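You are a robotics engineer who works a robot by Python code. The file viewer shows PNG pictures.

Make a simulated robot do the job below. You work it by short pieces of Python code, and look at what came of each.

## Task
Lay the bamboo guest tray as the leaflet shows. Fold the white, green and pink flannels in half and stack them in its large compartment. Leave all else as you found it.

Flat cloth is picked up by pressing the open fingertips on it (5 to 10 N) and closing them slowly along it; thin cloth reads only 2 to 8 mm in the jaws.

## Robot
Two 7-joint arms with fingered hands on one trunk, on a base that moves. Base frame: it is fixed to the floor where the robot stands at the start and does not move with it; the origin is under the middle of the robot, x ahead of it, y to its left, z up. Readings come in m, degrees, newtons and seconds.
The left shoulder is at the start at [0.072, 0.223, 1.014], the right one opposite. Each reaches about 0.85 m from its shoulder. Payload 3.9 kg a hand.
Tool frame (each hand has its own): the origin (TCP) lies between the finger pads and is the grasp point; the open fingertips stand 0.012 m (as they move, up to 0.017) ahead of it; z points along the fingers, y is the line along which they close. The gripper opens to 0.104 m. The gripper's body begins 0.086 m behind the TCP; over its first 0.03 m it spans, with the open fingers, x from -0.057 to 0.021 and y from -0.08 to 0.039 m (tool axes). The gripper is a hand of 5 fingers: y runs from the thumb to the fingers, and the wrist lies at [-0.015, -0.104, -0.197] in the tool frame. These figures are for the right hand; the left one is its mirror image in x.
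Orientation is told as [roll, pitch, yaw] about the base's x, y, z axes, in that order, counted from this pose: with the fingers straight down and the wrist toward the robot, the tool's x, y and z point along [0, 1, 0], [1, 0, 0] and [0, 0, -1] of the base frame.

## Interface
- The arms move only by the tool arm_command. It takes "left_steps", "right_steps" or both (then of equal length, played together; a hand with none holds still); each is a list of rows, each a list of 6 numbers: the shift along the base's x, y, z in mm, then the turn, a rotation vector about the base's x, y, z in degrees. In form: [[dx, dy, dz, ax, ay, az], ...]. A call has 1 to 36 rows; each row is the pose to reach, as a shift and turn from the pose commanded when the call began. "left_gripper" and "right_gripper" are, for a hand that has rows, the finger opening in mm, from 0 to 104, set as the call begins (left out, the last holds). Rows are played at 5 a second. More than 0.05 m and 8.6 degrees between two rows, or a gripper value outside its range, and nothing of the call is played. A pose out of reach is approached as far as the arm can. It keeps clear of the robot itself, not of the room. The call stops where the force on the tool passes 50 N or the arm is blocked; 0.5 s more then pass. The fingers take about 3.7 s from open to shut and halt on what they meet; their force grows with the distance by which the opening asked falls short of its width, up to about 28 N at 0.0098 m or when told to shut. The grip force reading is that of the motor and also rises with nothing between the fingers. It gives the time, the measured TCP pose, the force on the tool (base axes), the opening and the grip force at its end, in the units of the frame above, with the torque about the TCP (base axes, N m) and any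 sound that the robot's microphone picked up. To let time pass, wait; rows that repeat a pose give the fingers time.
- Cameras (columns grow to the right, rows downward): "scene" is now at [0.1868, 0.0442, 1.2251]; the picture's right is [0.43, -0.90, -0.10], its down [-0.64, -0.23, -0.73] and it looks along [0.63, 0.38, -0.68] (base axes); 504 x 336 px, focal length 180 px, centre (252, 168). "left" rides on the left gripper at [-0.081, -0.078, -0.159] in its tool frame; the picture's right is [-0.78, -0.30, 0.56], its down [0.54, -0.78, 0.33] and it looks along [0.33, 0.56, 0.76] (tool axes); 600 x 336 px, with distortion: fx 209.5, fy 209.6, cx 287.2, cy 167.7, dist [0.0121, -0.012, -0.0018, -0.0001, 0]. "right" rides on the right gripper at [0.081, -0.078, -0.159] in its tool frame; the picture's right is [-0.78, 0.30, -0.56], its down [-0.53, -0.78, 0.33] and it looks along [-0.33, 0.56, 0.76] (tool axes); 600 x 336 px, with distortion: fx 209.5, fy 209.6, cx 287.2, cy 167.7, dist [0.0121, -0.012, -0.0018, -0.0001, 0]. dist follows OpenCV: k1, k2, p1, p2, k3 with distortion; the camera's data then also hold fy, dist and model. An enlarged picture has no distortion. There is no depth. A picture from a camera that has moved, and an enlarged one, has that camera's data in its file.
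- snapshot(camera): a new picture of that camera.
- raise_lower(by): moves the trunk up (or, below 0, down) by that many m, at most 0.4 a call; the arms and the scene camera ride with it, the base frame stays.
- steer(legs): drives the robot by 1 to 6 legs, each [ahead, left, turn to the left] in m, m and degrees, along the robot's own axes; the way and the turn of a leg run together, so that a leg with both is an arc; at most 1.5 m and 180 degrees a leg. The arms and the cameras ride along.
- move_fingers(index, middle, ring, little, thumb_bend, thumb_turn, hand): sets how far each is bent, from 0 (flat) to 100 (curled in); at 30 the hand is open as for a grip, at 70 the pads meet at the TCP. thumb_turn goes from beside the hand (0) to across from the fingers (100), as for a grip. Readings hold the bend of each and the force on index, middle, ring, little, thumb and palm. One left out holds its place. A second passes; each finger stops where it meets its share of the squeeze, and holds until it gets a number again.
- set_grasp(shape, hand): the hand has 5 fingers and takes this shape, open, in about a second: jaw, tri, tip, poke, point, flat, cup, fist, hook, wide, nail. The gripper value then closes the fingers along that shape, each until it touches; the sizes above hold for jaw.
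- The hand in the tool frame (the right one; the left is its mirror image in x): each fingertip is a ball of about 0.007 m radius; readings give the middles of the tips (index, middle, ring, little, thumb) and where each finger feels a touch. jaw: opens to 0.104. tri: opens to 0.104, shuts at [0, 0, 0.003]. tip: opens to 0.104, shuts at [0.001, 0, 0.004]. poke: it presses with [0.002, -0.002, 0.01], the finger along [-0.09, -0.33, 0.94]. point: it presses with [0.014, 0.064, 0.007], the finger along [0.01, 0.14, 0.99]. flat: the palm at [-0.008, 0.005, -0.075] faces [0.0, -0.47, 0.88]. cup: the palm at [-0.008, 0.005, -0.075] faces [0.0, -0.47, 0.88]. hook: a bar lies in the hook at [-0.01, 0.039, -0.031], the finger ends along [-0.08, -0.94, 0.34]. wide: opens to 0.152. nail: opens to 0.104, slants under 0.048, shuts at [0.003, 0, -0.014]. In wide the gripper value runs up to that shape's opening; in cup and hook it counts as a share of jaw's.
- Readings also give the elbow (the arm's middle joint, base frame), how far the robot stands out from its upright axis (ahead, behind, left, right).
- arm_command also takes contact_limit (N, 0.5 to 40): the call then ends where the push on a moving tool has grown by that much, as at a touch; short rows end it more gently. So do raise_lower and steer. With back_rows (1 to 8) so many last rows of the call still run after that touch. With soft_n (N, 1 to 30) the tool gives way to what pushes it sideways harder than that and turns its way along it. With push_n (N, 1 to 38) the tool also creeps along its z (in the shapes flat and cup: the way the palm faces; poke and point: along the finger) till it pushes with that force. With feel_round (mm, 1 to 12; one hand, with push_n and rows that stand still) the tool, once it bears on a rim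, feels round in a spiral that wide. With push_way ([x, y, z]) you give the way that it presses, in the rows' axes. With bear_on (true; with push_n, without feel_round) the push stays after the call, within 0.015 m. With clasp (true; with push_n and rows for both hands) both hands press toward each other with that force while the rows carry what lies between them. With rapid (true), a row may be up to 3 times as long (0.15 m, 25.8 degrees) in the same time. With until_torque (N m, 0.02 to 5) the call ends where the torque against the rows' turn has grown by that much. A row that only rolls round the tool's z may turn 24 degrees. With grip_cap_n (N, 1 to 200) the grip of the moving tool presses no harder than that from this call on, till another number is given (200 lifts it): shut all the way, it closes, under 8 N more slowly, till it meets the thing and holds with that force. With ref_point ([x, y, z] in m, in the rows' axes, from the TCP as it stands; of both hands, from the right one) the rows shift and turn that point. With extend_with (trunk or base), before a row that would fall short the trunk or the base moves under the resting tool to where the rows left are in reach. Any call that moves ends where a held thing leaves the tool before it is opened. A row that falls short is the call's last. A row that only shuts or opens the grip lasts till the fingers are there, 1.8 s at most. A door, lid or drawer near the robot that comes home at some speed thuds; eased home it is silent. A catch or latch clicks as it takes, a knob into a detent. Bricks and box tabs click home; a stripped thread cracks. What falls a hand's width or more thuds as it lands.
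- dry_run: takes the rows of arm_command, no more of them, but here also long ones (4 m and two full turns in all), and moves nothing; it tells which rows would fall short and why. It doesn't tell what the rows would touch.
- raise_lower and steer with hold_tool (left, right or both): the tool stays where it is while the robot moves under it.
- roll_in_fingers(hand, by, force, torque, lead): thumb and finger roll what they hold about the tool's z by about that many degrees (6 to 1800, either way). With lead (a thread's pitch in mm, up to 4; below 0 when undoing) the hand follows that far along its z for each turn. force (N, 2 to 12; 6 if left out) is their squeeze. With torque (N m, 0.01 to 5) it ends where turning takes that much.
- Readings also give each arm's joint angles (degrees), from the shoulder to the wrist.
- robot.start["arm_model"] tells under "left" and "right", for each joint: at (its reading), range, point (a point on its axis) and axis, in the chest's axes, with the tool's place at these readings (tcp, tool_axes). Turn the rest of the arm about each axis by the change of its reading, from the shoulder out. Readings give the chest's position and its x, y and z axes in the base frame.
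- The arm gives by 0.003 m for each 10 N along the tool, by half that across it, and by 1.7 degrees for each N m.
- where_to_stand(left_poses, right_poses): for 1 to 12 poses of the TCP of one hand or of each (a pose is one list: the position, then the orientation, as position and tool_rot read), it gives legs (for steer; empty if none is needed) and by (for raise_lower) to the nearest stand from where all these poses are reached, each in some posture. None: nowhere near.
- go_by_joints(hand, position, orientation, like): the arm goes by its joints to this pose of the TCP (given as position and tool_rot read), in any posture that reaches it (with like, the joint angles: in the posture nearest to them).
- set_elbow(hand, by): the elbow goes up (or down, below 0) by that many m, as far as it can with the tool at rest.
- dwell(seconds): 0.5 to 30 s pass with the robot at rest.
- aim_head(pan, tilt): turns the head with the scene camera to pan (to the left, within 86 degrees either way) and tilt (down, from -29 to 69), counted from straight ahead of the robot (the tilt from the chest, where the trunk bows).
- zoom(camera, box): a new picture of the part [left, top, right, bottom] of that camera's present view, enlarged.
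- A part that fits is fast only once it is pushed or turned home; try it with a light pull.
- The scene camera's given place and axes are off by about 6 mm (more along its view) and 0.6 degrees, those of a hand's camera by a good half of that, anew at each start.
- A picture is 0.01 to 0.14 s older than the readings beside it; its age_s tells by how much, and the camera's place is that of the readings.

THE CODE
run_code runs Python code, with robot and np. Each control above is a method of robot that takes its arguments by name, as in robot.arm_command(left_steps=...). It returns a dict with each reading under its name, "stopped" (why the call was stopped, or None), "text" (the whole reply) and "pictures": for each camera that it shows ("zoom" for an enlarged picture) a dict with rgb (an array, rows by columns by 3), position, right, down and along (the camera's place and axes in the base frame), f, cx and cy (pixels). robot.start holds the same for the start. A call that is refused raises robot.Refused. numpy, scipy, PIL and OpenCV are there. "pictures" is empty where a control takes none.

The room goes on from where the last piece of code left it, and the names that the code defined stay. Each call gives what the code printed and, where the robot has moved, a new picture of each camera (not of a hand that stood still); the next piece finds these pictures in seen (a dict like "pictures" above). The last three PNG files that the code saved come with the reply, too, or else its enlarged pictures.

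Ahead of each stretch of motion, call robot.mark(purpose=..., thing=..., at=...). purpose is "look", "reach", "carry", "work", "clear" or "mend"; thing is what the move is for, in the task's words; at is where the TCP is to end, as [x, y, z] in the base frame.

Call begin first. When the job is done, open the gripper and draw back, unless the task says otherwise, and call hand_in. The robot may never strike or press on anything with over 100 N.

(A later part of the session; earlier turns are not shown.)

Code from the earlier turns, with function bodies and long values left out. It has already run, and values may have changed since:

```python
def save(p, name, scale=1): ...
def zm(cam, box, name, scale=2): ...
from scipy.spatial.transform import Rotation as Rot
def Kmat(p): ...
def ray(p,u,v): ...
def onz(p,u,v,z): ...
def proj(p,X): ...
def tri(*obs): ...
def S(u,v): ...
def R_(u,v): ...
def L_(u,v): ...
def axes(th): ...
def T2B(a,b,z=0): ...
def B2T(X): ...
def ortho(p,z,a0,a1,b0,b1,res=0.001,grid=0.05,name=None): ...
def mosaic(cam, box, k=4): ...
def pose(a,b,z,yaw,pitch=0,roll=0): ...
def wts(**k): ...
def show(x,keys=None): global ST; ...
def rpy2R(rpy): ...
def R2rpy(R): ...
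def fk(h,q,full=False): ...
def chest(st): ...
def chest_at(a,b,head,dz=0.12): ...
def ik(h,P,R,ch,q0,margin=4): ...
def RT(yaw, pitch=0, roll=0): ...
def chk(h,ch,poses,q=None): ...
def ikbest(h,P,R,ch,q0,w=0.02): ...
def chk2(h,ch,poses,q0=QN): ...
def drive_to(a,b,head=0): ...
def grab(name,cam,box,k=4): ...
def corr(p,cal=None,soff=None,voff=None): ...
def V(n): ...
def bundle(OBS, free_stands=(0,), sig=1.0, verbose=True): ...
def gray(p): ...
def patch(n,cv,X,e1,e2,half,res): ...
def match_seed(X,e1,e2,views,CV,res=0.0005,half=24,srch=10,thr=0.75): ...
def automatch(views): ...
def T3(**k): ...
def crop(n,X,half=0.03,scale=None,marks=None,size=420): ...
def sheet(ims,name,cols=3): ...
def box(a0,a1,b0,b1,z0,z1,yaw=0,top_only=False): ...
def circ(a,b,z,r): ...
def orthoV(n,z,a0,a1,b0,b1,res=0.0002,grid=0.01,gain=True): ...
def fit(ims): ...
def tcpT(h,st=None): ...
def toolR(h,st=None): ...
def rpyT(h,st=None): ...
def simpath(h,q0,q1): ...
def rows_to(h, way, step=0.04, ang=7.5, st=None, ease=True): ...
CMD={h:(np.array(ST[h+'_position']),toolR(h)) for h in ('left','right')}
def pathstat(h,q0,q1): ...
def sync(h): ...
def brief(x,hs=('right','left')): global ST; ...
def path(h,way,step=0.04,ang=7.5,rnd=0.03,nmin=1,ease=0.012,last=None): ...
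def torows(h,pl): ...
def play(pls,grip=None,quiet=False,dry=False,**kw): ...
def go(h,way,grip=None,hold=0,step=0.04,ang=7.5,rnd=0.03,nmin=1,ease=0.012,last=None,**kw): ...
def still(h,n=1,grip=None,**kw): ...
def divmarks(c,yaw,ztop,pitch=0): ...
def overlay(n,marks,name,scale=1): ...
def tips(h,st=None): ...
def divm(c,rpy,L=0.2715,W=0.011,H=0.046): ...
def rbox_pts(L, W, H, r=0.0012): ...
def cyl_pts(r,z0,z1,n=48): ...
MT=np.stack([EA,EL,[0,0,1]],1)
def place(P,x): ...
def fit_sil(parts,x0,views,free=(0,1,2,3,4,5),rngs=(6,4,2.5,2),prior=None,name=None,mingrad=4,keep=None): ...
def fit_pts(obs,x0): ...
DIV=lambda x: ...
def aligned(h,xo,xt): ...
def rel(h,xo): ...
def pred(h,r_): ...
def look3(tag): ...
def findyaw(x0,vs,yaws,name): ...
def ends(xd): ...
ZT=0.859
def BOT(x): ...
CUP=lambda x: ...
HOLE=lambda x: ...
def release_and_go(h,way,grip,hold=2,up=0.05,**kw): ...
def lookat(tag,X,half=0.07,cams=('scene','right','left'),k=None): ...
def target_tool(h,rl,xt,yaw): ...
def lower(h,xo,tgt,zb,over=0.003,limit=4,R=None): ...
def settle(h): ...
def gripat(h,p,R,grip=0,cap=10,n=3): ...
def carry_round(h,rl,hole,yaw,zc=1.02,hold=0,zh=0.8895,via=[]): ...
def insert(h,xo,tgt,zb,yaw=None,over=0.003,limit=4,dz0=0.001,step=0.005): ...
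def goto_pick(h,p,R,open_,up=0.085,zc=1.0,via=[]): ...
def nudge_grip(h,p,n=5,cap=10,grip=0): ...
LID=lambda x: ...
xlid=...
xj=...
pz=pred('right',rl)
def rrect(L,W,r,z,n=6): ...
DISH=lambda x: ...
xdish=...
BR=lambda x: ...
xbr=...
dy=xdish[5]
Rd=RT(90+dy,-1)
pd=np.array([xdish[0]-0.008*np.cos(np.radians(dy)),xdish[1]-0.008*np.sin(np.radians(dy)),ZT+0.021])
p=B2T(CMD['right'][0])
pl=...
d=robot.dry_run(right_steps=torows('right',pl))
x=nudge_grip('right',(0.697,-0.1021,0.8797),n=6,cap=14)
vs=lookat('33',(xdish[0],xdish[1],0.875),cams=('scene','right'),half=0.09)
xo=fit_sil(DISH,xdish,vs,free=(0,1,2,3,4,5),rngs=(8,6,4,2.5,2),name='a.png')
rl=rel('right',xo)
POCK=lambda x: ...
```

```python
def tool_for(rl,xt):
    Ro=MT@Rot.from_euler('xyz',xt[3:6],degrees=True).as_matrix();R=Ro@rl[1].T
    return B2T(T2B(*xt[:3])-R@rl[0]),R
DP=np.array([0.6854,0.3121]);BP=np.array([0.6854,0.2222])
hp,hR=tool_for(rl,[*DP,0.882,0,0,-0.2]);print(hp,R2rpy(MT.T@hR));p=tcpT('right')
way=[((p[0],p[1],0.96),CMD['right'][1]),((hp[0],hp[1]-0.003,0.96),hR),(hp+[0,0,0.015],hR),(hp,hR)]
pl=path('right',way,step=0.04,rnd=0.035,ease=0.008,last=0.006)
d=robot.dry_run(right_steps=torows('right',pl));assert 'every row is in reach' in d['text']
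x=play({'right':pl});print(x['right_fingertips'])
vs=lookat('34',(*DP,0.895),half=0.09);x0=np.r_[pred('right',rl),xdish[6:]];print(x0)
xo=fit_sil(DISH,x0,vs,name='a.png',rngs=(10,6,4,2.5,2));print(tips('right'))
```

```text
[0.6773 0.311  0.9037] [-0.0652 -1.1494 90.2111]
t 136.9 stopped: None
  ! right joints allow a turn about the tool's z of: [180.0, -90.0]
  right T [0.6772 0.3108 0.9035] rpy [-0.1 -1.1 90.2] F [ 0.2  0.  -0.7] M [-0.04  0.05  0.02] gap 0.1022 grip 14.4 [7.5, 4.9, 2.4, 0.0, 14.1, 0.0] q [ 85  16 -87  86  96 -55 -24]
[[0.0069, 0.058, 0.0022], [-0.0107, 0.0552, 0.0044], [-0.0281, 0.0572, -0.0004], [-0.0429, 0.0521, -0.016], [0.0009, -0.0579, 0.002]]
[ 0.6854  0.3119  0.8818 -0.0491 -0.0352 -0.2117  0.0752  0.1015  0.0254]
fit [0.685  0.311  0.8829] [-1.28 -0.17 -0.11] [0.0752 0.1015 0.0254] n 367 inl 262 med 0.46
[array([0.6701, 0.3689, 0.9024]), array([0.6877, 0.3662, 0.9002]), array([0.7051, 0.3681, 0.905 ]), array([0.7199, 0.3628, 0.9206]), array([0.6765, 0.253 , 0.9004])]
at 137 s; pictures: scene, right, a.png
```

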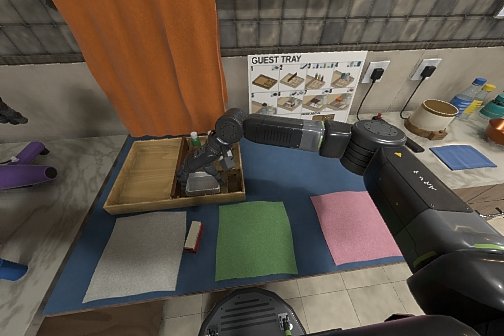

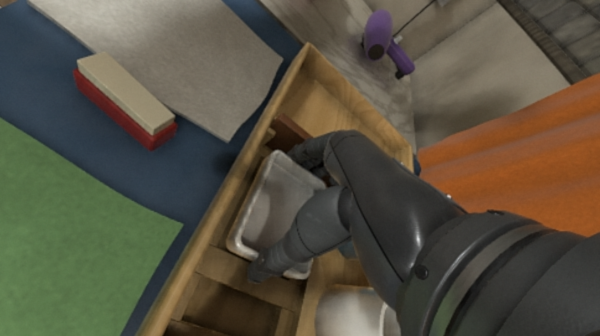

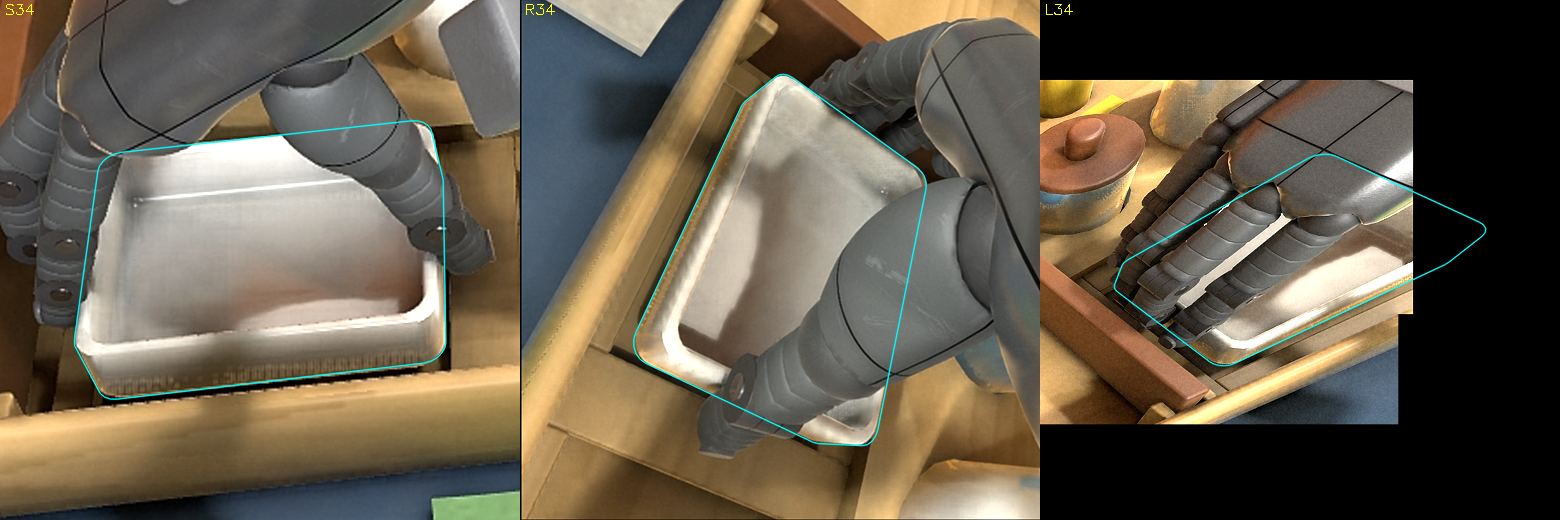

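```python
xo=(xo+x0)/2;rl=rel('right',xo)
x=insert('right',xo,DP,0.867,yaw=-0.2,step=0.004);pz=pred('right',rl);print(pz,tips('right'))
vs=lookat('35',(*DP,0.885),half=0.09,cams=('scene','right'))
xo=fit_sil(DISH,np.r_[pz,xdish[6:]],vs,name='a.png',rngs=(6,4,2.5,2),keep=lambda n,k,P:P[2]>0.012)
```

```text
t 139.1 stopped: stopped in row 8 (right hand): the force on the tool changed by as much as was asked; the commanded pose now lies on the row's line, as far along as the tool got
  ! right joints allow a turn about the tool's z of: [190.0, -90.0]
  ! stopped in row 8 (right hand): the force on the tool changed by as much as was asked; the commanded pose now lies on the row's line, as far along as the tool got
  right T [0.6773 0.3109 0.8893] rpy [-0.  -1.4 90.1] F [-0.5  0.1  0.9] M [-0.1   0.04 -0.03] gap 0.1022 grip 14.0 [7.7, 4.7, 2.3, 0.1, 14.2, 0.0] q [ 84  16 -88  86  96 -53 -25]
[ 0.6853  0.3116  0.8681 -0.3661  0.0006 -0.2614] [array([0.6703, 0.3689, 0.8885]), array([0.6879, 0.3662, 0.8862]), array([0.705 , 0.3672, 0.8905]), array([0.7201, 0.3627, 0.9066]), array([0.6765, 0.2531, 0.8859])]
fit [0.6848 0.3111 0.8677] [-1.62  2.15 -0.02] [0.0752 0.1015 0.0254] n 94 inl 61 med 0.68
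at 139 s; pictures: scene, right, a.png
```

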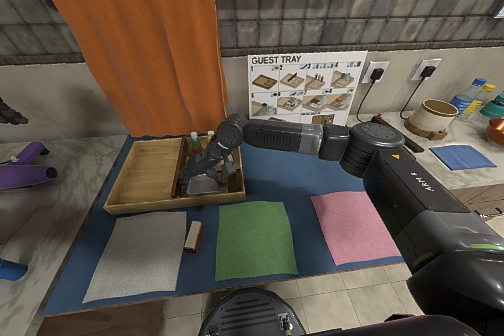

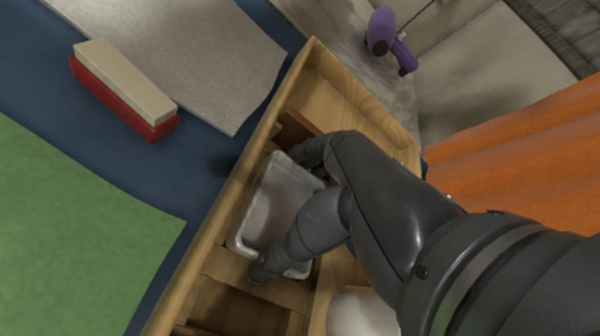

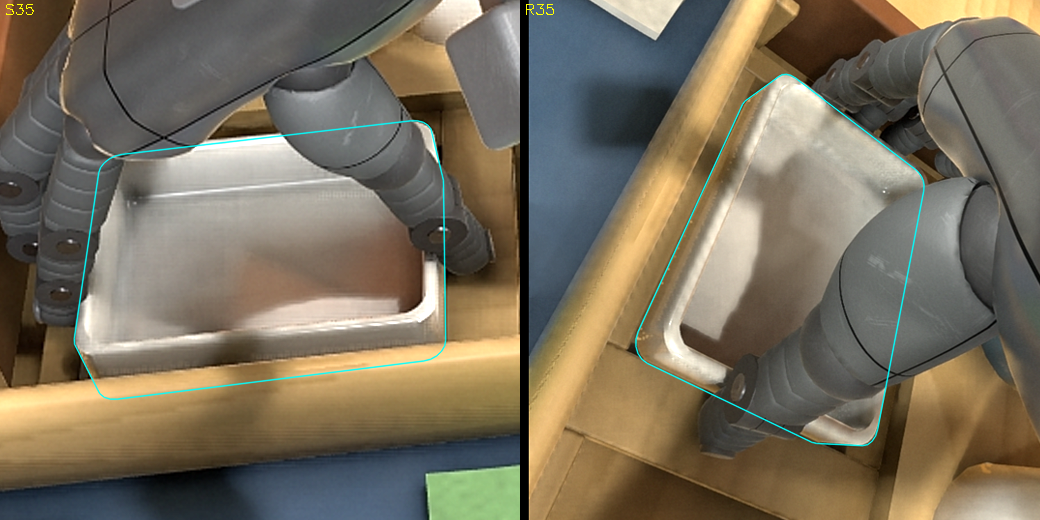

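```python
CH=chest(ST)
chk2('right',CH,[('br',0.524,0.3316,0.893,-12.3),('brup',0.524,0.3316,0.96,-12.3),('brpl',0.685,0.222,0.90,0),('br90',0.524,0.3316,0.893,77.7)])
SOAP=lambda x:[rbox_pts(x[6],x[7],x[8],0.005)+[0,0,x[8]/2]]
xsoap=fit_sil(SOAP,[0.449,-0.259,ZT,0,0,1,0.048,0.074,0.024],['S2','S0','R0','R1','R3','L1'],free=(0,1,5,6,7,8),name='a.png',rngs=(14,10,6,4,2.5,2))
sheet(fit([orthoV(n,0.873,0.775,0.885,-0.26,-0.14,0.00022) for n in ('S2','S1','R0','R1','L1','R13')]),'b.png',3)
sheet([crop(n,(0.83,-0.203,0.866),0.06,size=520) for n in ('S2','S1','R0','R1','L1','R13')],'c.png')
```

```text
br         err   0.0 [ 104.  -15. -106.  111.   68.  -97.  140.] elbow [0.56 0.09 1.2 ]
  brup       err   0.0 [ 120.  -14. -102.  112.   82.  -91.  137.] elbow [0.54 0.09 1.28]
  brpl       err   0.0 [  94.   18. -100.  110.   50.  -84.   98.] elbow [ 0.57 -0.09  1.15]
  br90       err   0.0 [ 77.  14. -86. 118.  59. -64.  28.] elbow [ 0.56 -0.07  1.06]
fit [ 0.4482 -0.2589  0.859 ] [0.   0.   2.48] [0.0454 0.0685 0.0248] n 502 inl 396 med 0.37
at 139 s; pictures: a.png, b.png, c.png
```

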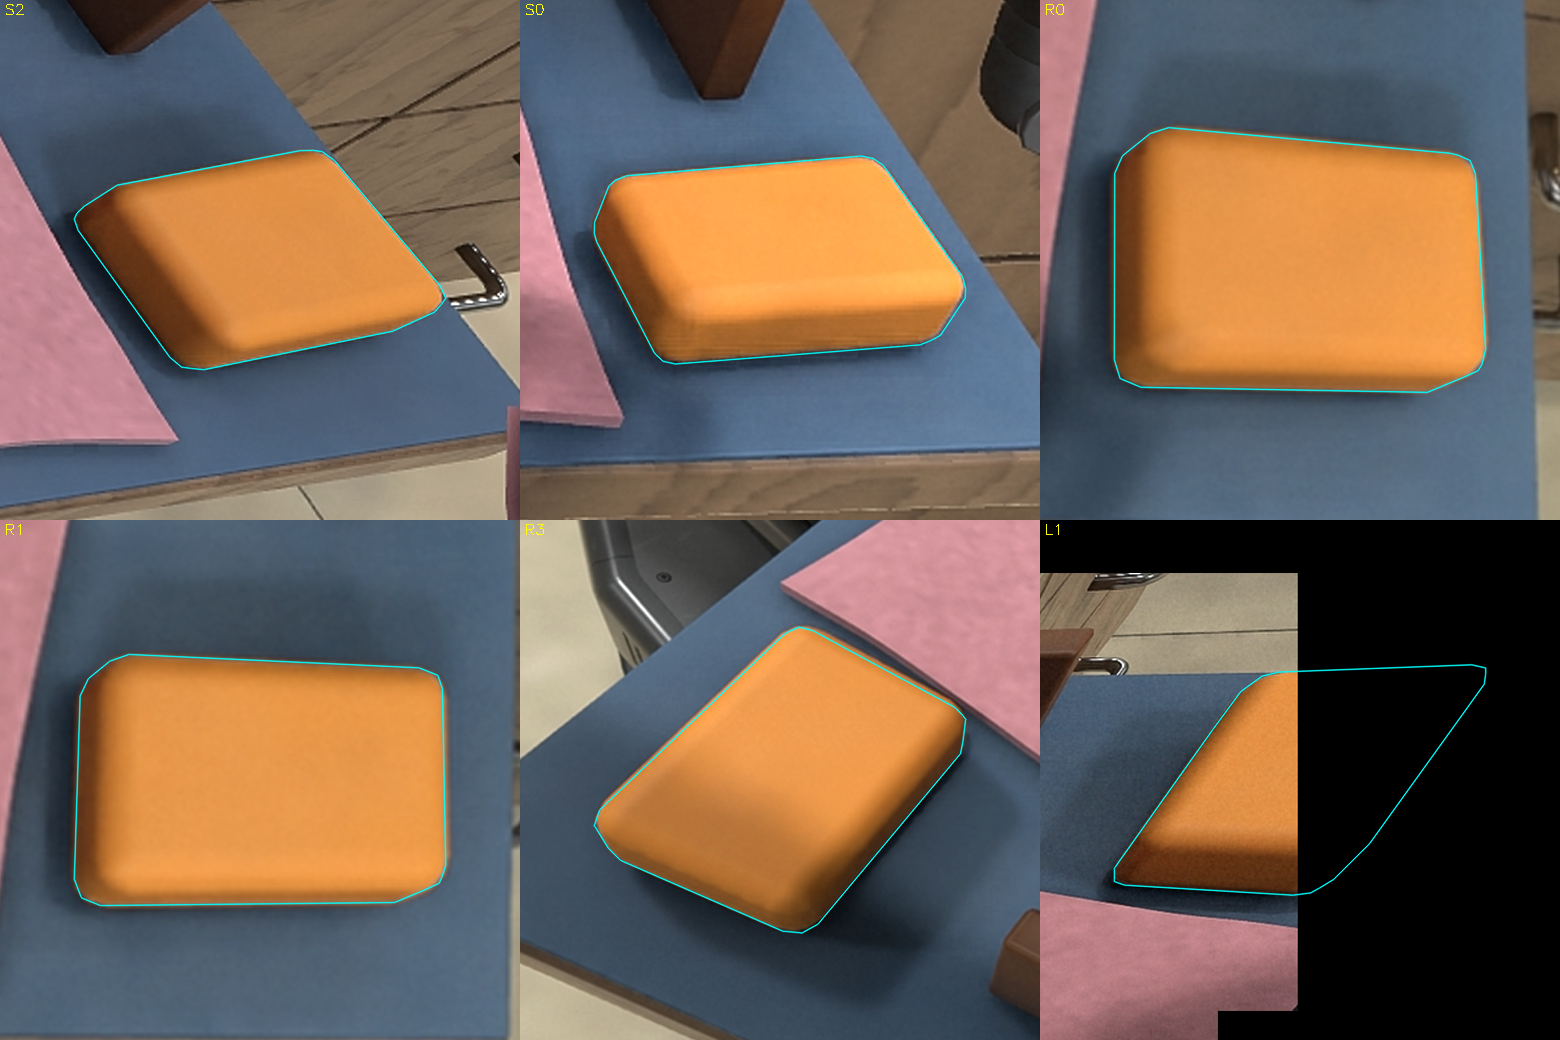

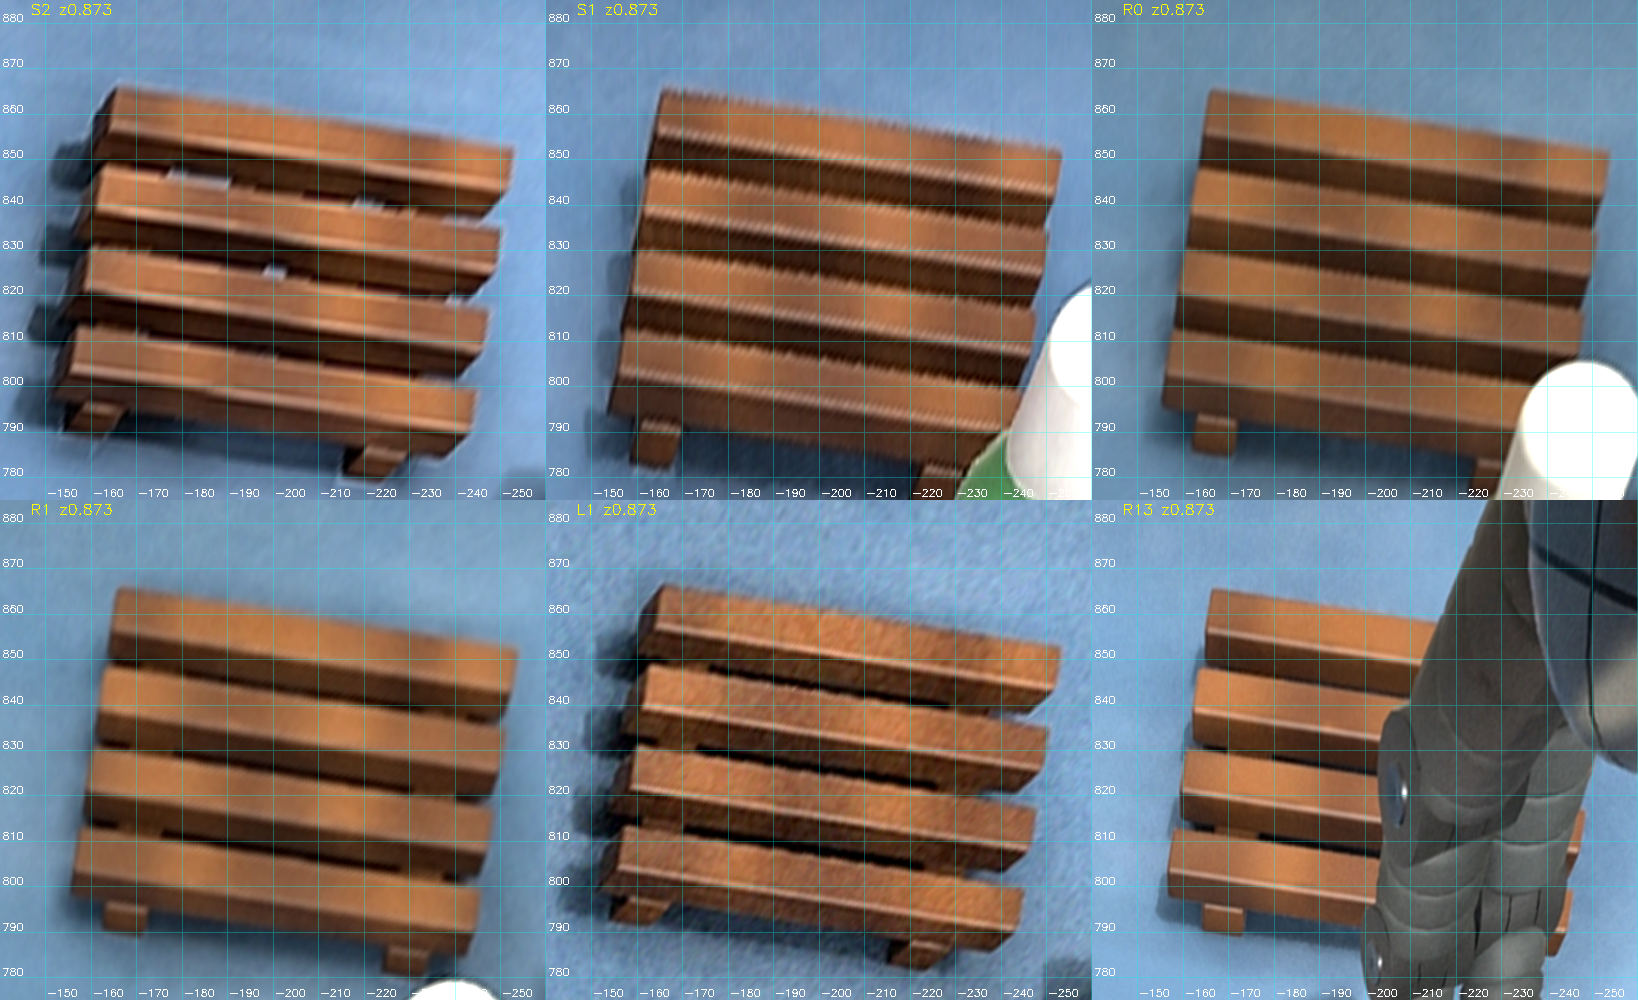

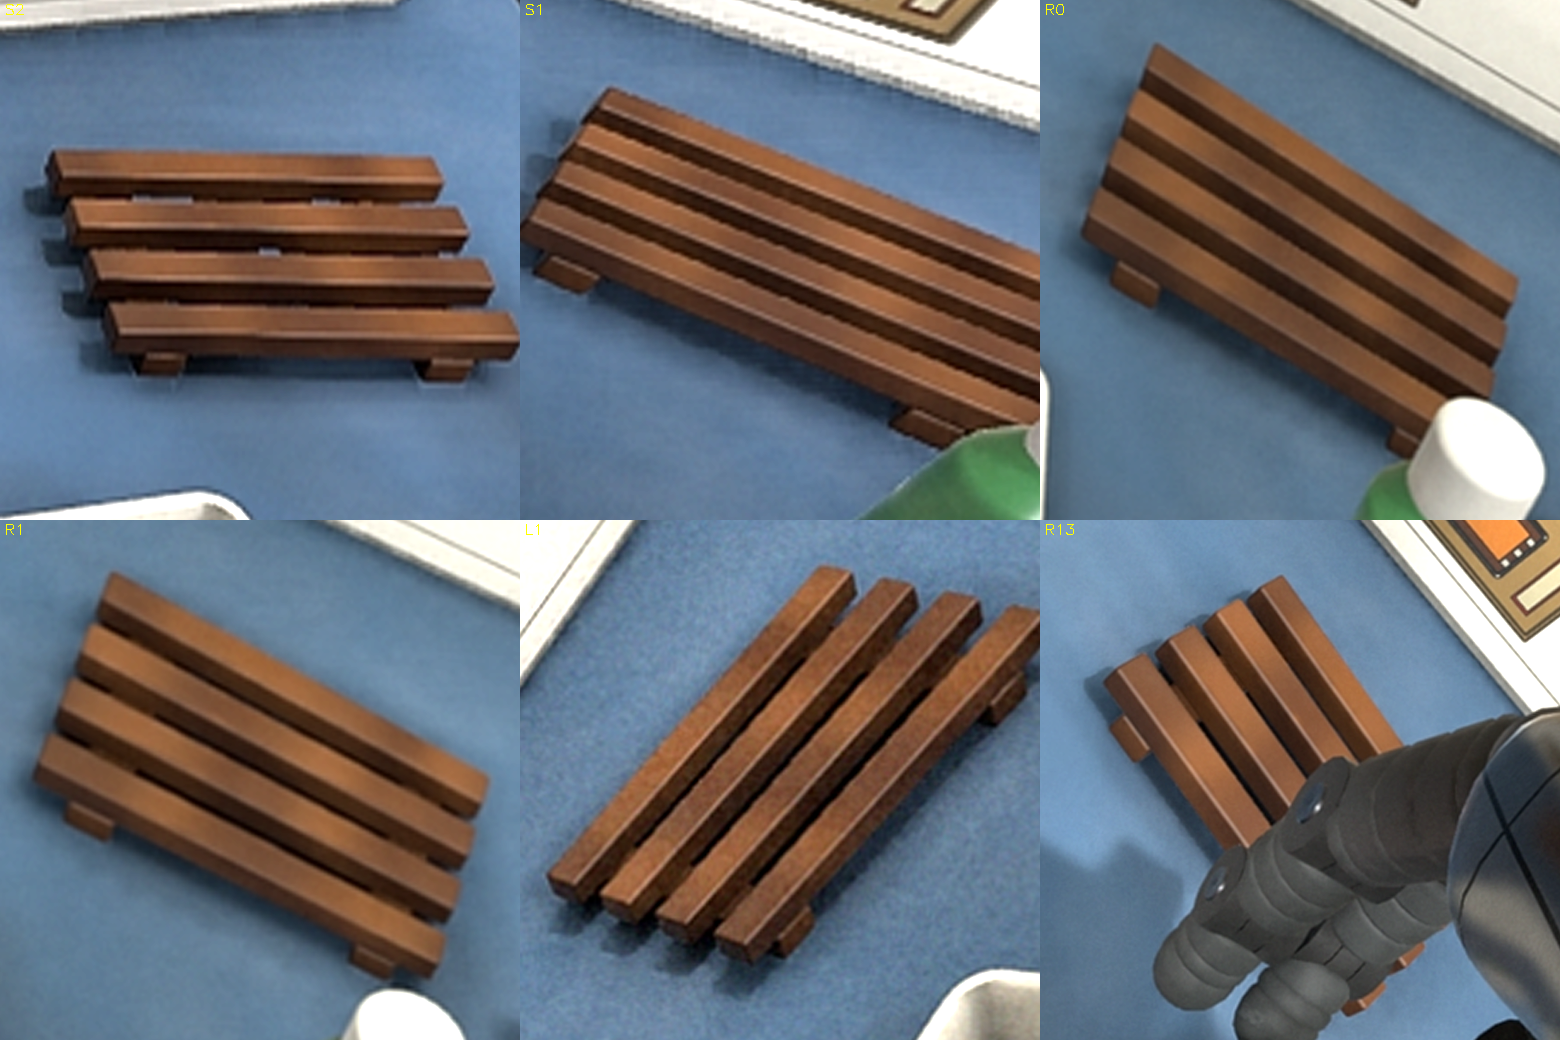

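```python
robot.mark(purpose='clear',thing='soap dish',at=T2B(0.677,0.31,0.945).tolist())
p=B2T(CMD['right'][0]);R=CMD['right'][1]
pl=[(T2B(*(p+[0,-0.001,0])),R)]*2+[(T2B(*(p+[0,-0.0015,z_])),R) for z_ in (0.004,0.012,0.026,0.042)]
x=play({'right':pl},{'right':110})
by=xbr[5];Rb=RT(90+by)
pb=np.array([xbr[0]-0.008*np.cos(np.radians(by)),xbr[1]-0.008*np.sin(np.radians(by)),ZT+0.0338])
robot.mark(purpose='reach',thing='brush',at=T2B(*pb).tolist())
pl=path('right',[((0.66,0.31,0.95),R),(pb+[0,0,0.055],Rb),(pb,Rb)],step=0.03,rnd=0.02,ease=0.01,last=0.005)
d=robot.dry_run(right_steps=torows('right',pl));assert 'every row is in reach' in d['text']
x=play({'right':pl},{'right':44});print(x['right_fingertips'],tips('right'))
vs=lookat('36',(xbr[0],xbr[1],0.88),cams=('scene','right'),half=0.07)
fit_sil(BR,xbr,vs,free=(0,1,5),rngs=(4,2.5,2),name='a.png');
vs=lookat('37',(*DP,0.885),half=0.09,cams=('scene','left','right'))
sheet(fit([orthoV(n,0.8915,0.63,0.745,0.19,0.39,0.00033) for n in vs]),'b.png',3)
```

```text
t 142.5 stopped: None
  ! right joints allow a turn about the tool's z of: [190.0, -100.0]
  right T [0.6772 0.309  0.9315] rpy [-0.1 -1.5 90.1] F [-0.  -0.1 -0.1] M [ 0.01  0.   -0.01] gap 0.1108 grip 0.0 [0.0, 0.0, 0.0, 0.0, 0.0, 0.0] q [ 87  16 -85  87  98 -56 -23]
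t 145.3 stopped: None
  ! right joints allow a turn about the tool's z of: [130.0, -200.0]
  right T [0.5163 0.3333 0.8926] rpy [-0.1 -0.3 77.6] F [0.2 0.2 0.2] M [-0.04  0.03  0.01] gap 0.0433 grip 0.1 [0.1, 0.0, 0.0, 0.0, 0.0, 0.0] q [ 88  14 -96 120  60 -54  37]
[[0.0062, 0.0295, 0.004], [-0.011, 0.0289, 0.0038], [-0.0284, 0.0304, -0.0003], [-0.0426, 0.0315, -0.0121], [-0.0006, -0.0301, 0.0025]] [array([0.5166, 0.3634, 0.8887]), array([0.5333, 0.3592, 0.889 ]), array([0.5506, 0.3569, 0.8931]), array([0.5647, 0.3548, 0.9049]), array([0.5105, 0.3038, 0.8899])]
fit [0.5241 0.3317 0.859 ] [  0.     0.   -12.46] [0.0759 0.0283 0.0238 0.0683 0.0219 0.0358] n 168 inl 144 med 0.25
at 145 s; pictures: scene, right, a.png, b.png
```

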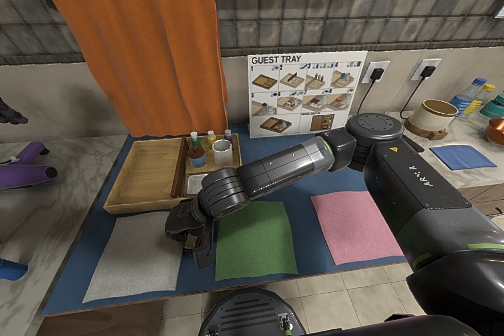

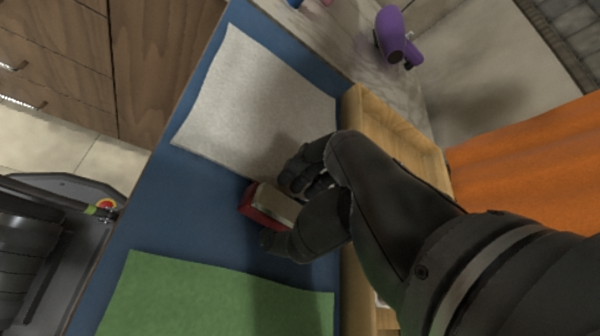

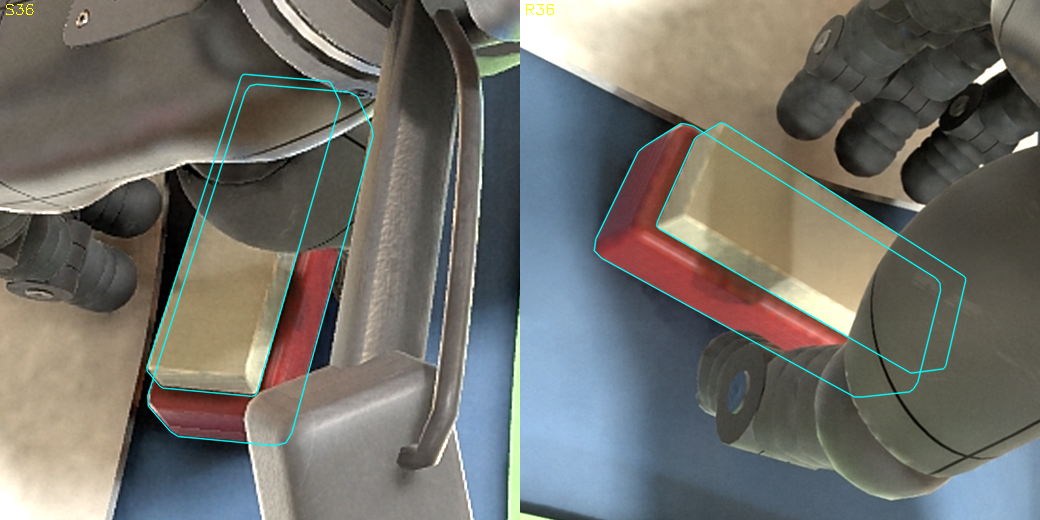

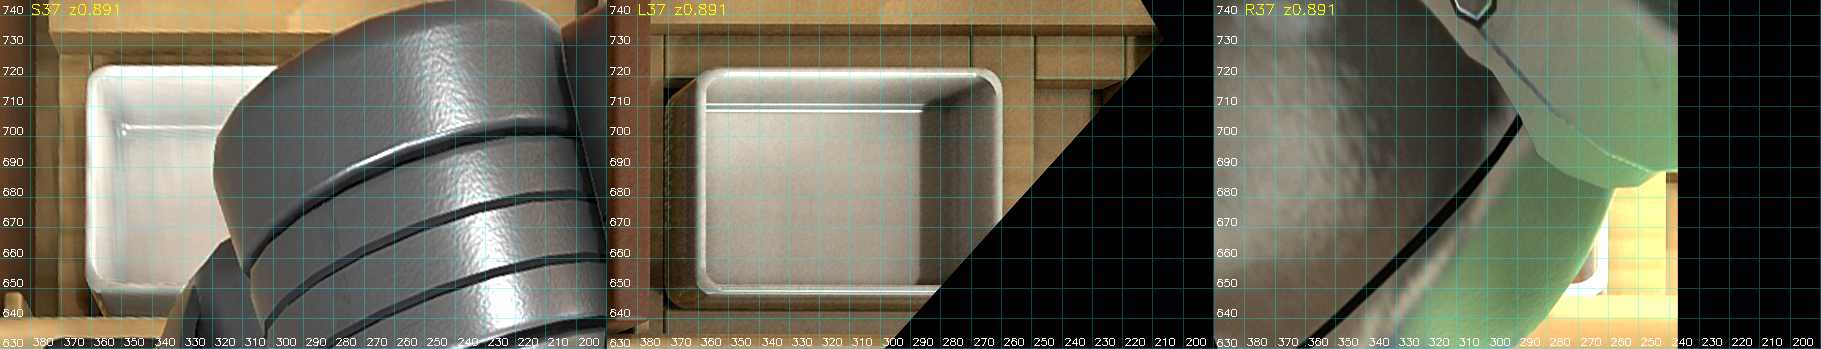

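```python
DC=np.array([0.6853,0.3107])
robot.mark(purpose='carry',thing='brush',at=T2B(0.677,0.222,0.901).tolist())
x=still('right',2,grip=0,grip_cap_n=9);print(x['right_fingertips'])
vs=lookat('38',(xbr[0],xbr[1],0.88),cams=('scene','right','left'),half=0.07)
xo=fit_sil(BR,xbr,vs,rngs=(10,6,4,2.5,2),name='a.png',prior=[.003,.003,.001,2,2,3]+[1]*6);rl=rel('right',xo)
```

```text
t 147.2 stopped: None
  ! right joints allow a turn about the tool's z of: [130.0, -200.0]
  right T [0.5165 0.3334 0.8933] rpy [-0.1 -0.4 77.6] F [0.6 0.4 1.6] M [0.02 0.02 0.03] gap 0.0175 grip 8.9 [5.4, 3.3, 1.6, 0.0, 8.7, 0.1] q [ 88  14 -96 120  60 -54  37]
[[0.0066, 0.0158, 0.0045], [-0.0105, 0.0159, 0.0036], [-0.0267, 0.0153, 0.0], [-0.0436, 0.0128, -0.0118], [0.0011, -0.0172, 0.0033]]
fit [0.5237 0.3308 0.8591] [ -0.45   0.3  -15.07] [0.0759 0.0283 0.0238 0.0683 0.0219 0.0358] n 168 inl 143 med 0.25
at 147 s; pictures: scene, right, a.png
```

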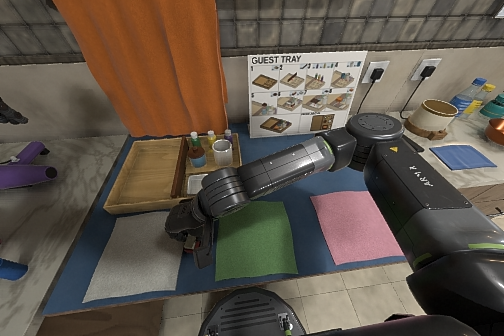

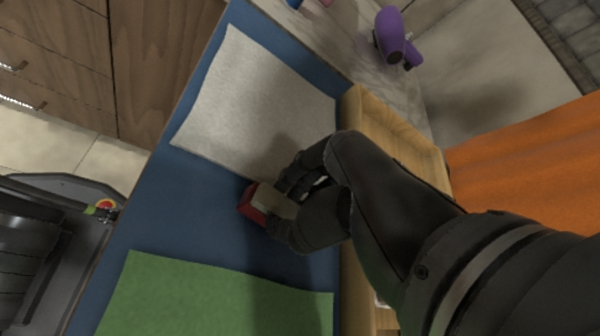

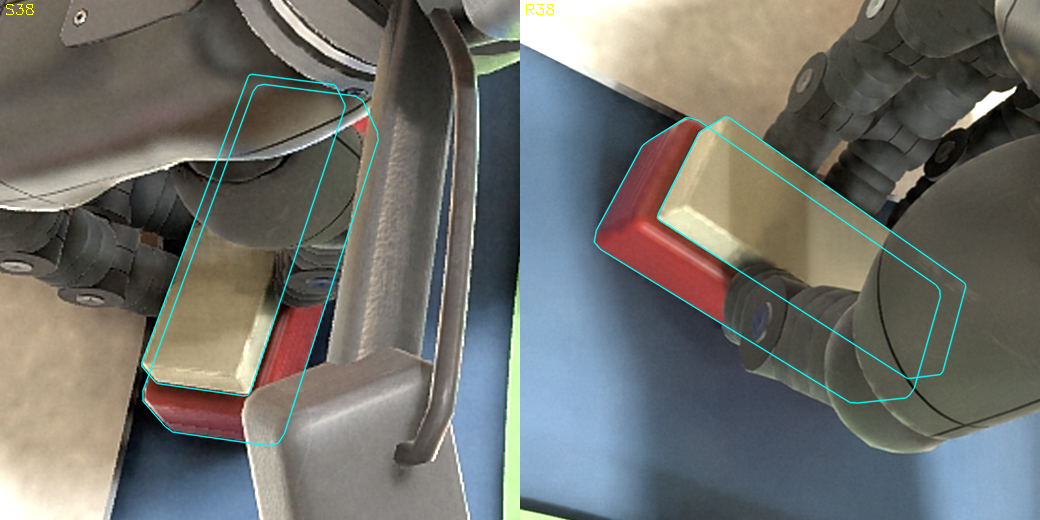

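```python
hp,hR=tool_for(rl,[*BP,0.8825,0,0,-0.2]);print(hp,R2rpy(MT.T@hR));p=tcpT('right')
way=[((p[0],p[1],0.96),CMD['right'][1]),((hp[0]-0.002,hp[1],0.96),hR),(hp+[0,0,0.012],hR),(hp,hR)]
pl=path('right',way,step=0.035,rnd=0.025,ease=0.008,last=0.005)
d=robot.dry_run(right_steps=torows('right',pl));assert 'every row is in reach' in d['text']
x=play({'right':pl});print(x['right_fingertips'])
vs=lookat('39',(*BP,0.90),half=0.07);x0=np.r_[pred('right',rl),xbr[6:]];print(x0)
xo=fit_sil(BR,x0,vs,name='a.png',rngs=(14,10,6,4,2.5,2));print(tips('right'))
```

```text
[0.6776 0.2226 0.9167] [-0.4196 -0.8311 92.4741]
t 150.5 stopped: None
  ! right joints allow a turn about the tool's z of: [190.0, -140.0]
  right T [0.6774 0.222  0.9158] rpy [-0.2 -0.8 92.4] F [ 0.4  0.1 -0.1] M [-0.02  0.04  0.02] gap 0.0168 grip 9.4 [5.1, 3.0, 1.4, 0.0, 9.0, 0.0] q [ 86  29 -85  94 103 -58 -33]
[[0.0066, 0.0158, 0.0045], [-0.0108, 0.0146, 0.004], [-0.0267, 0.0153, 0.0], [-0.0436, 0.0128, -0.0118], [0.0011, -0.0172, 0.0033]]
[ 0.6851  0.2215  0.8816 -0.0413  0.2179 -0.271   0.0759  0.0283  0.0238  0.0683  0.0219  0.0358]
fit [0.6852 0.2169 0.8802] [-12.24   0.46  -0.25] [0.0759 0.0283 0.0238 0.0683 0.0219 0.0358] n 139 inl 101 med 0.31
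[array([0.6702, 0.2376, 0.9115]), array([0.6876, 0.2371, 0.912 ]), array([0.7034, 0.2384, 0.9161]), array([0.7204, 0.2365, 0.9279]), array([0.677 , 0.2048, 0.9123])]
at 150 s; pictures: scene, right, a.png
```

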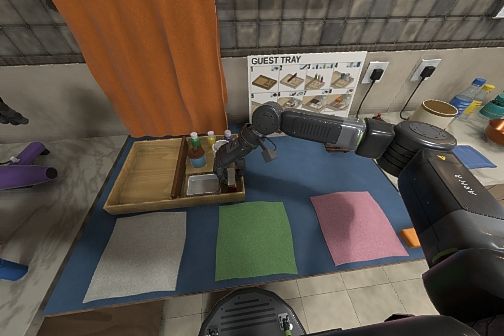

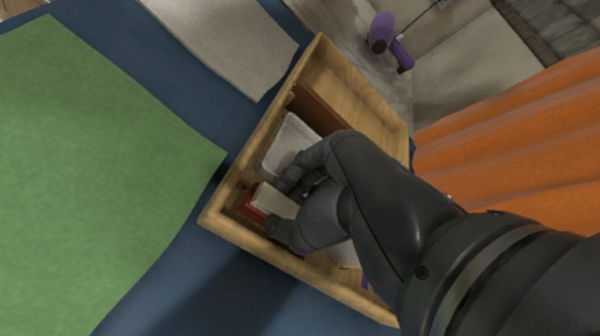

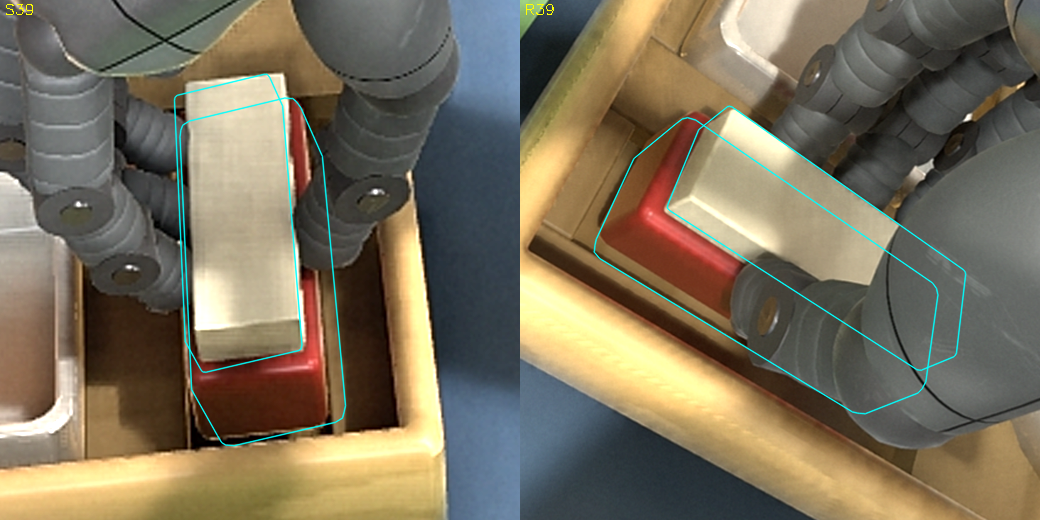

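```python
xo=fit_sil(BR,x0,vs,name='a.png',rngs=(4,3,2.5,2),prior=[.001,.001,.001,1,1,1]+[1]*6)
```

```text
fit [0.685  0.2211 0.8816] [-0.63  0.27 -0.63] [0.0759 0.0283 0.0238 0.0683 0.0219 0.0358] n 156 inl 138 med 0.20
at 150 s; pictures: a.png
```

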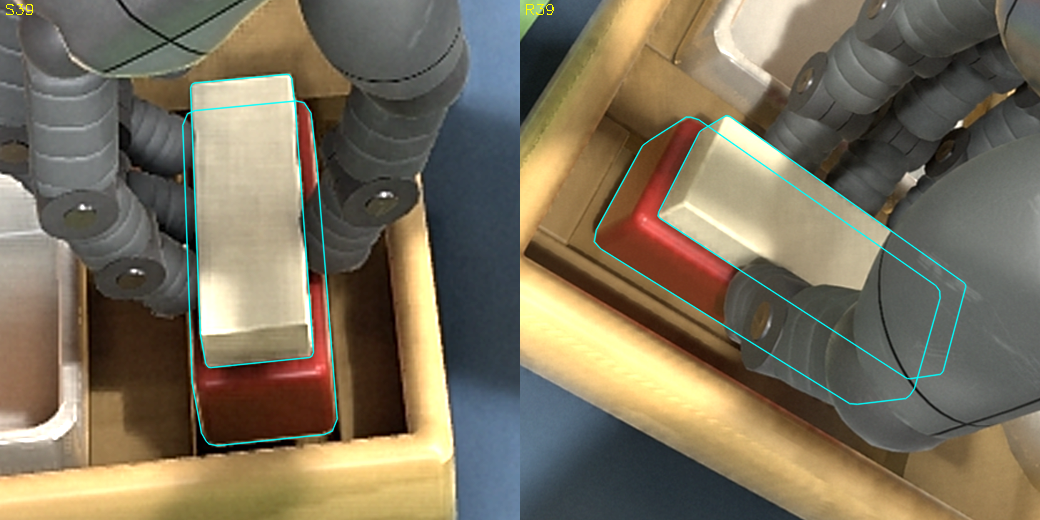

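```python
rl=rel('right',xo)
x=insert('right',xo,BP+[0,0.0005],0.867,yaw=-0.2,step=0.004,limit=3,over=0.002);pz=pred('right',rl);print(pz,tips('right'))
vs=lookat('40',(*BP,0.89),half=0.07)
xo=fit_sil(BR,np.r_[pz,xbr[6:]],vs,name='a.png',rngs=(4,3,2.5,2),prior=[.001,.001,.001,1,1,1]+[1]*6,keep=lambda n,k,P:P[2]>0.014)
```

```text
t 152.7 stopped: stopped in row 7 (right hand): the force on the tool changed by as much as was asked; the commanded pose now lies on the row's line, as far along as the tool got
  ! right joints allow a turn about the tool's z of: [190.0, -140.0]
  ! stopped in row 7 (right hand): the force on the tool changed by as much as was asked; the commanded pose now lies on the row's line, as far along as the tool got
  right T [0.6778 0.224  0.9013] rpy [-0.7 -1.8 93.1] F [-0.2  0.2  0.7] M [-0.05  0.02  0.  ] gap 0.0168 grip 9.2 [5.5, 3.2, 1.4, 0.0, 9.4, 0.1] q [ 83  29 -85  94 102 -57 -35]
[ 0.6856  0.2239  0.8672  0.3903 -0.1772  0.0607] [array([0.6706, 0.2387, 0.8977]), array([0.6878, 0.2393, 0.8979]), array([0.7036, 0.2407, 0.9021]), array([0.7205, 0.2388, 0.914 ]), array([0.6777, 0.2069, 0.8974])]
fit [0.6859 0.2235 0.867 ] [-0.8  -0.22 -0.1 ] [0.0759 0.0283 0.0238 0.0683 0.0219 0.0358] n 81 inl 68 med 0.19
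at 153 s; pictures: scene, right, a.png
```

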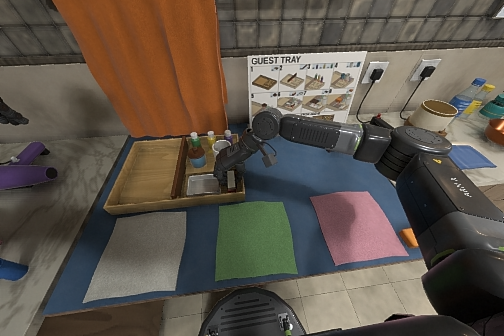

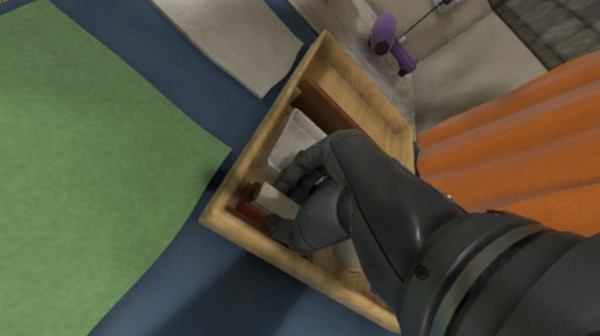

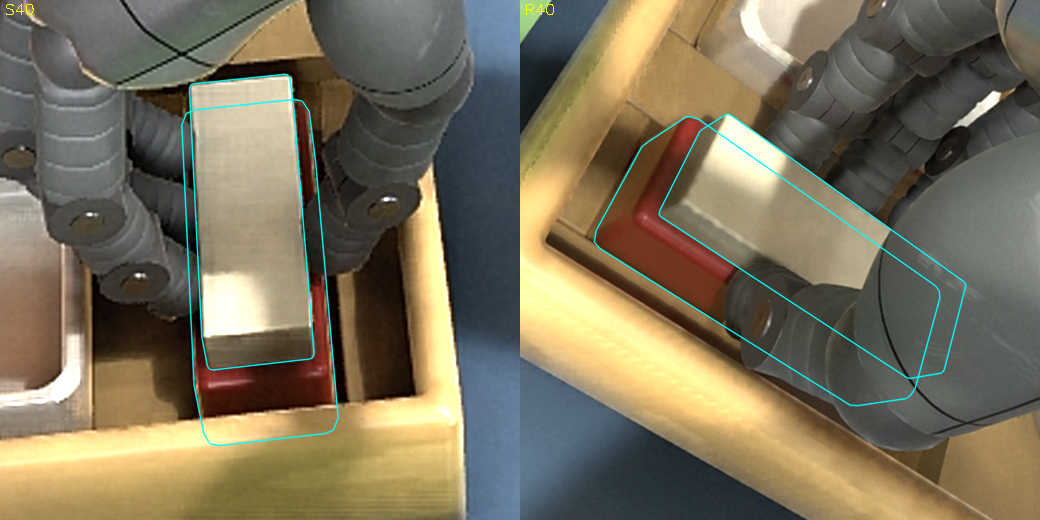

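```python
def GR(x):
    P=[rbox_pts(0.010,0.090,0.007,0.0007)+[k*0.018,0,x[6]-0.0035] for k in (-1.5,-0.5,0.5,1.5)]
    return P+[rbox_pts(0.066,0.009,x[6]-0.007,0.0007)+[0,k*0.031,(x[6]-0.007)/2] for k in (-1,1)]
xgr=fit_sil(GR,[0.8275,-0.2045,ZT,0,0,-8.7,0.014],['S2','S1','R1','L1','R13'],free=(0,1,5,6),name='b.png',rngs=(3,2.5,2))
robot.mark(purpose='clear',thing='brush',at=T2B(0.678,0.225,0.95).tolist())
p=B2T(CMD['right'][0]);R=CMD['right'][1]
pl=[(T2B(*(p+[0,0.001,0.0005])),R),(T2B(*(p+[0,0.0015,0.001])),R)]+[(T2B(*(p+[0,0.0015,z_])),R) for z_ in (0.005,0.014,0.03)]
x=play({'right':pl},{'right':28})
Rg=RT(xgr[5]);pg=np.array([xgr[0]+0.001,xgr[1],ZT+0.015])
robot.mark(purpose='reach',thing='soap grate',at=T2B(*pg).tolist())
pl=path('right',[((0.678,0.20,0.965),R),((0.72,0.0,0.965),RT(45)),(pg+[-0.008,0,0.06],Rg)],step=0.045,rnd=0.04,ease=0.012,last=0.012)
d=robot.dry_run(right_steps=torows('right',pl));assert 'every row is in reach' in d['text']
x=play({'right':pl},{'right':90})
x=robot.set_grasp(shape='tri',hand='right');brief(x,('right',));print(x['right_fingertips'])
x=go('right',[(pg+[0,0,0.03],Rg),(pg,Rg)],grip=80,step=0.016,ease=0.006,last=0.004,rnd=0.01);print(x['right_fingertips'],tips('right'))
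vs=lookat('41',(xgr[0],xgr[1],0.87),cams=('scene','right'),half=0.08)
xg=fit_sil(GR,xgr,vs,free=(0,1,5),rngs=(3,2.5,2),name='a.png');
```

```text
fit [ 0.8296 -0.2057  0.859 ] [ 0.   0.  -8.9] [0.0127] n 387 inl 361 med 0.28
t 154.2 stopped: None
  ! right joints allow a turn about the tool's z of: [190.0, -140.0]
  right T [0.6783 0.2251 0.9313] rpy [-0.7 -1.8 93.1] F [-0.1  0.2 -0.3] M [-0.01  0.   -0.01] gap 0.0261 grip 0.1 [0.0, 0.0, 0.0, 0.1, 0.0, 0.1] q [ 86  29 -83  94 103 -59 -34]
t 158.4 stopped: None
  ! right joints allow a turn about the tool's z of: [120.0, -80.0]
  right T [ 0.8229 -0.2063  0.9339] rpy [-0.2  0.  -9. ] F [-0.1  0.2 -0.2] M [-0.04 -0.01 -0.01] gap 0.0909 grip 0.0 [0.0, 0.0, 0.0, 0.0, 0.1, 0.0] q [ 90  62 -88  82  68 -57  36]
t 159.3 stopped: None
  right T [ 0.8224 -0.2072  0.9338] rpy [-0.2  0.  -9. ] F [-0.1  0.   0.1] M [-0.02  0.01 -0.01] gap 0.1026 grip 0.0 [0.1, 0.1, 0.0, 0.0, 0.0, 0.0] q [ 90  62 -88  82  68 -57  36]
[[0.0092, 0.0595, 0.0033], [-0.0088, 0.0582, 0.0043], [-0.0252, -0.0072, -0.0532], [-0.0377, -0.0103, -0.0546], [0.0002, -0.0596, 0.0027]]
t 161.2 stopped: None
  ! right joints allow a turn about the tool's z of: [110.0, -70.0]
  right T [ 0.8305 -0.2067  0.8737] rpy [-0.2  0.  -9. ] F [-0.2  0.3  0. ] M [-0.04 -0.01 -0.01] gap 0.0815 grip 0.0 [0.0, 0.0, 0.1, 0.0, 0.0, 0.0] q [ 84  60 -89  78  65 -50  37]
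[[0.0086, 0.046, 0.0041], [-0.0093, 0.0483, 0.0037], [-0.0254, -0.0058, -0.0558], [-0.036, -0.0076, -0.062], [0.0004, -0.0485, 0.0031]] [array([ 0.8773, -0.2054,  0.8696]), array([ 0.8768, -0.2235,  0.87  ]), array([ 0.8209, -0.2307,  0.9296]), array([ 0.8174, -0.2409,  0.9358]), array([ 0.7827, -0.1987,  0.8706])]
fit [ 0.8293 -0.206   0.859 ] [ 0.    0.   -8.93] [0.0127] n 376 inl 335 med 0.18
at 161 s; pictures: scene, right, b.png, a.png
```

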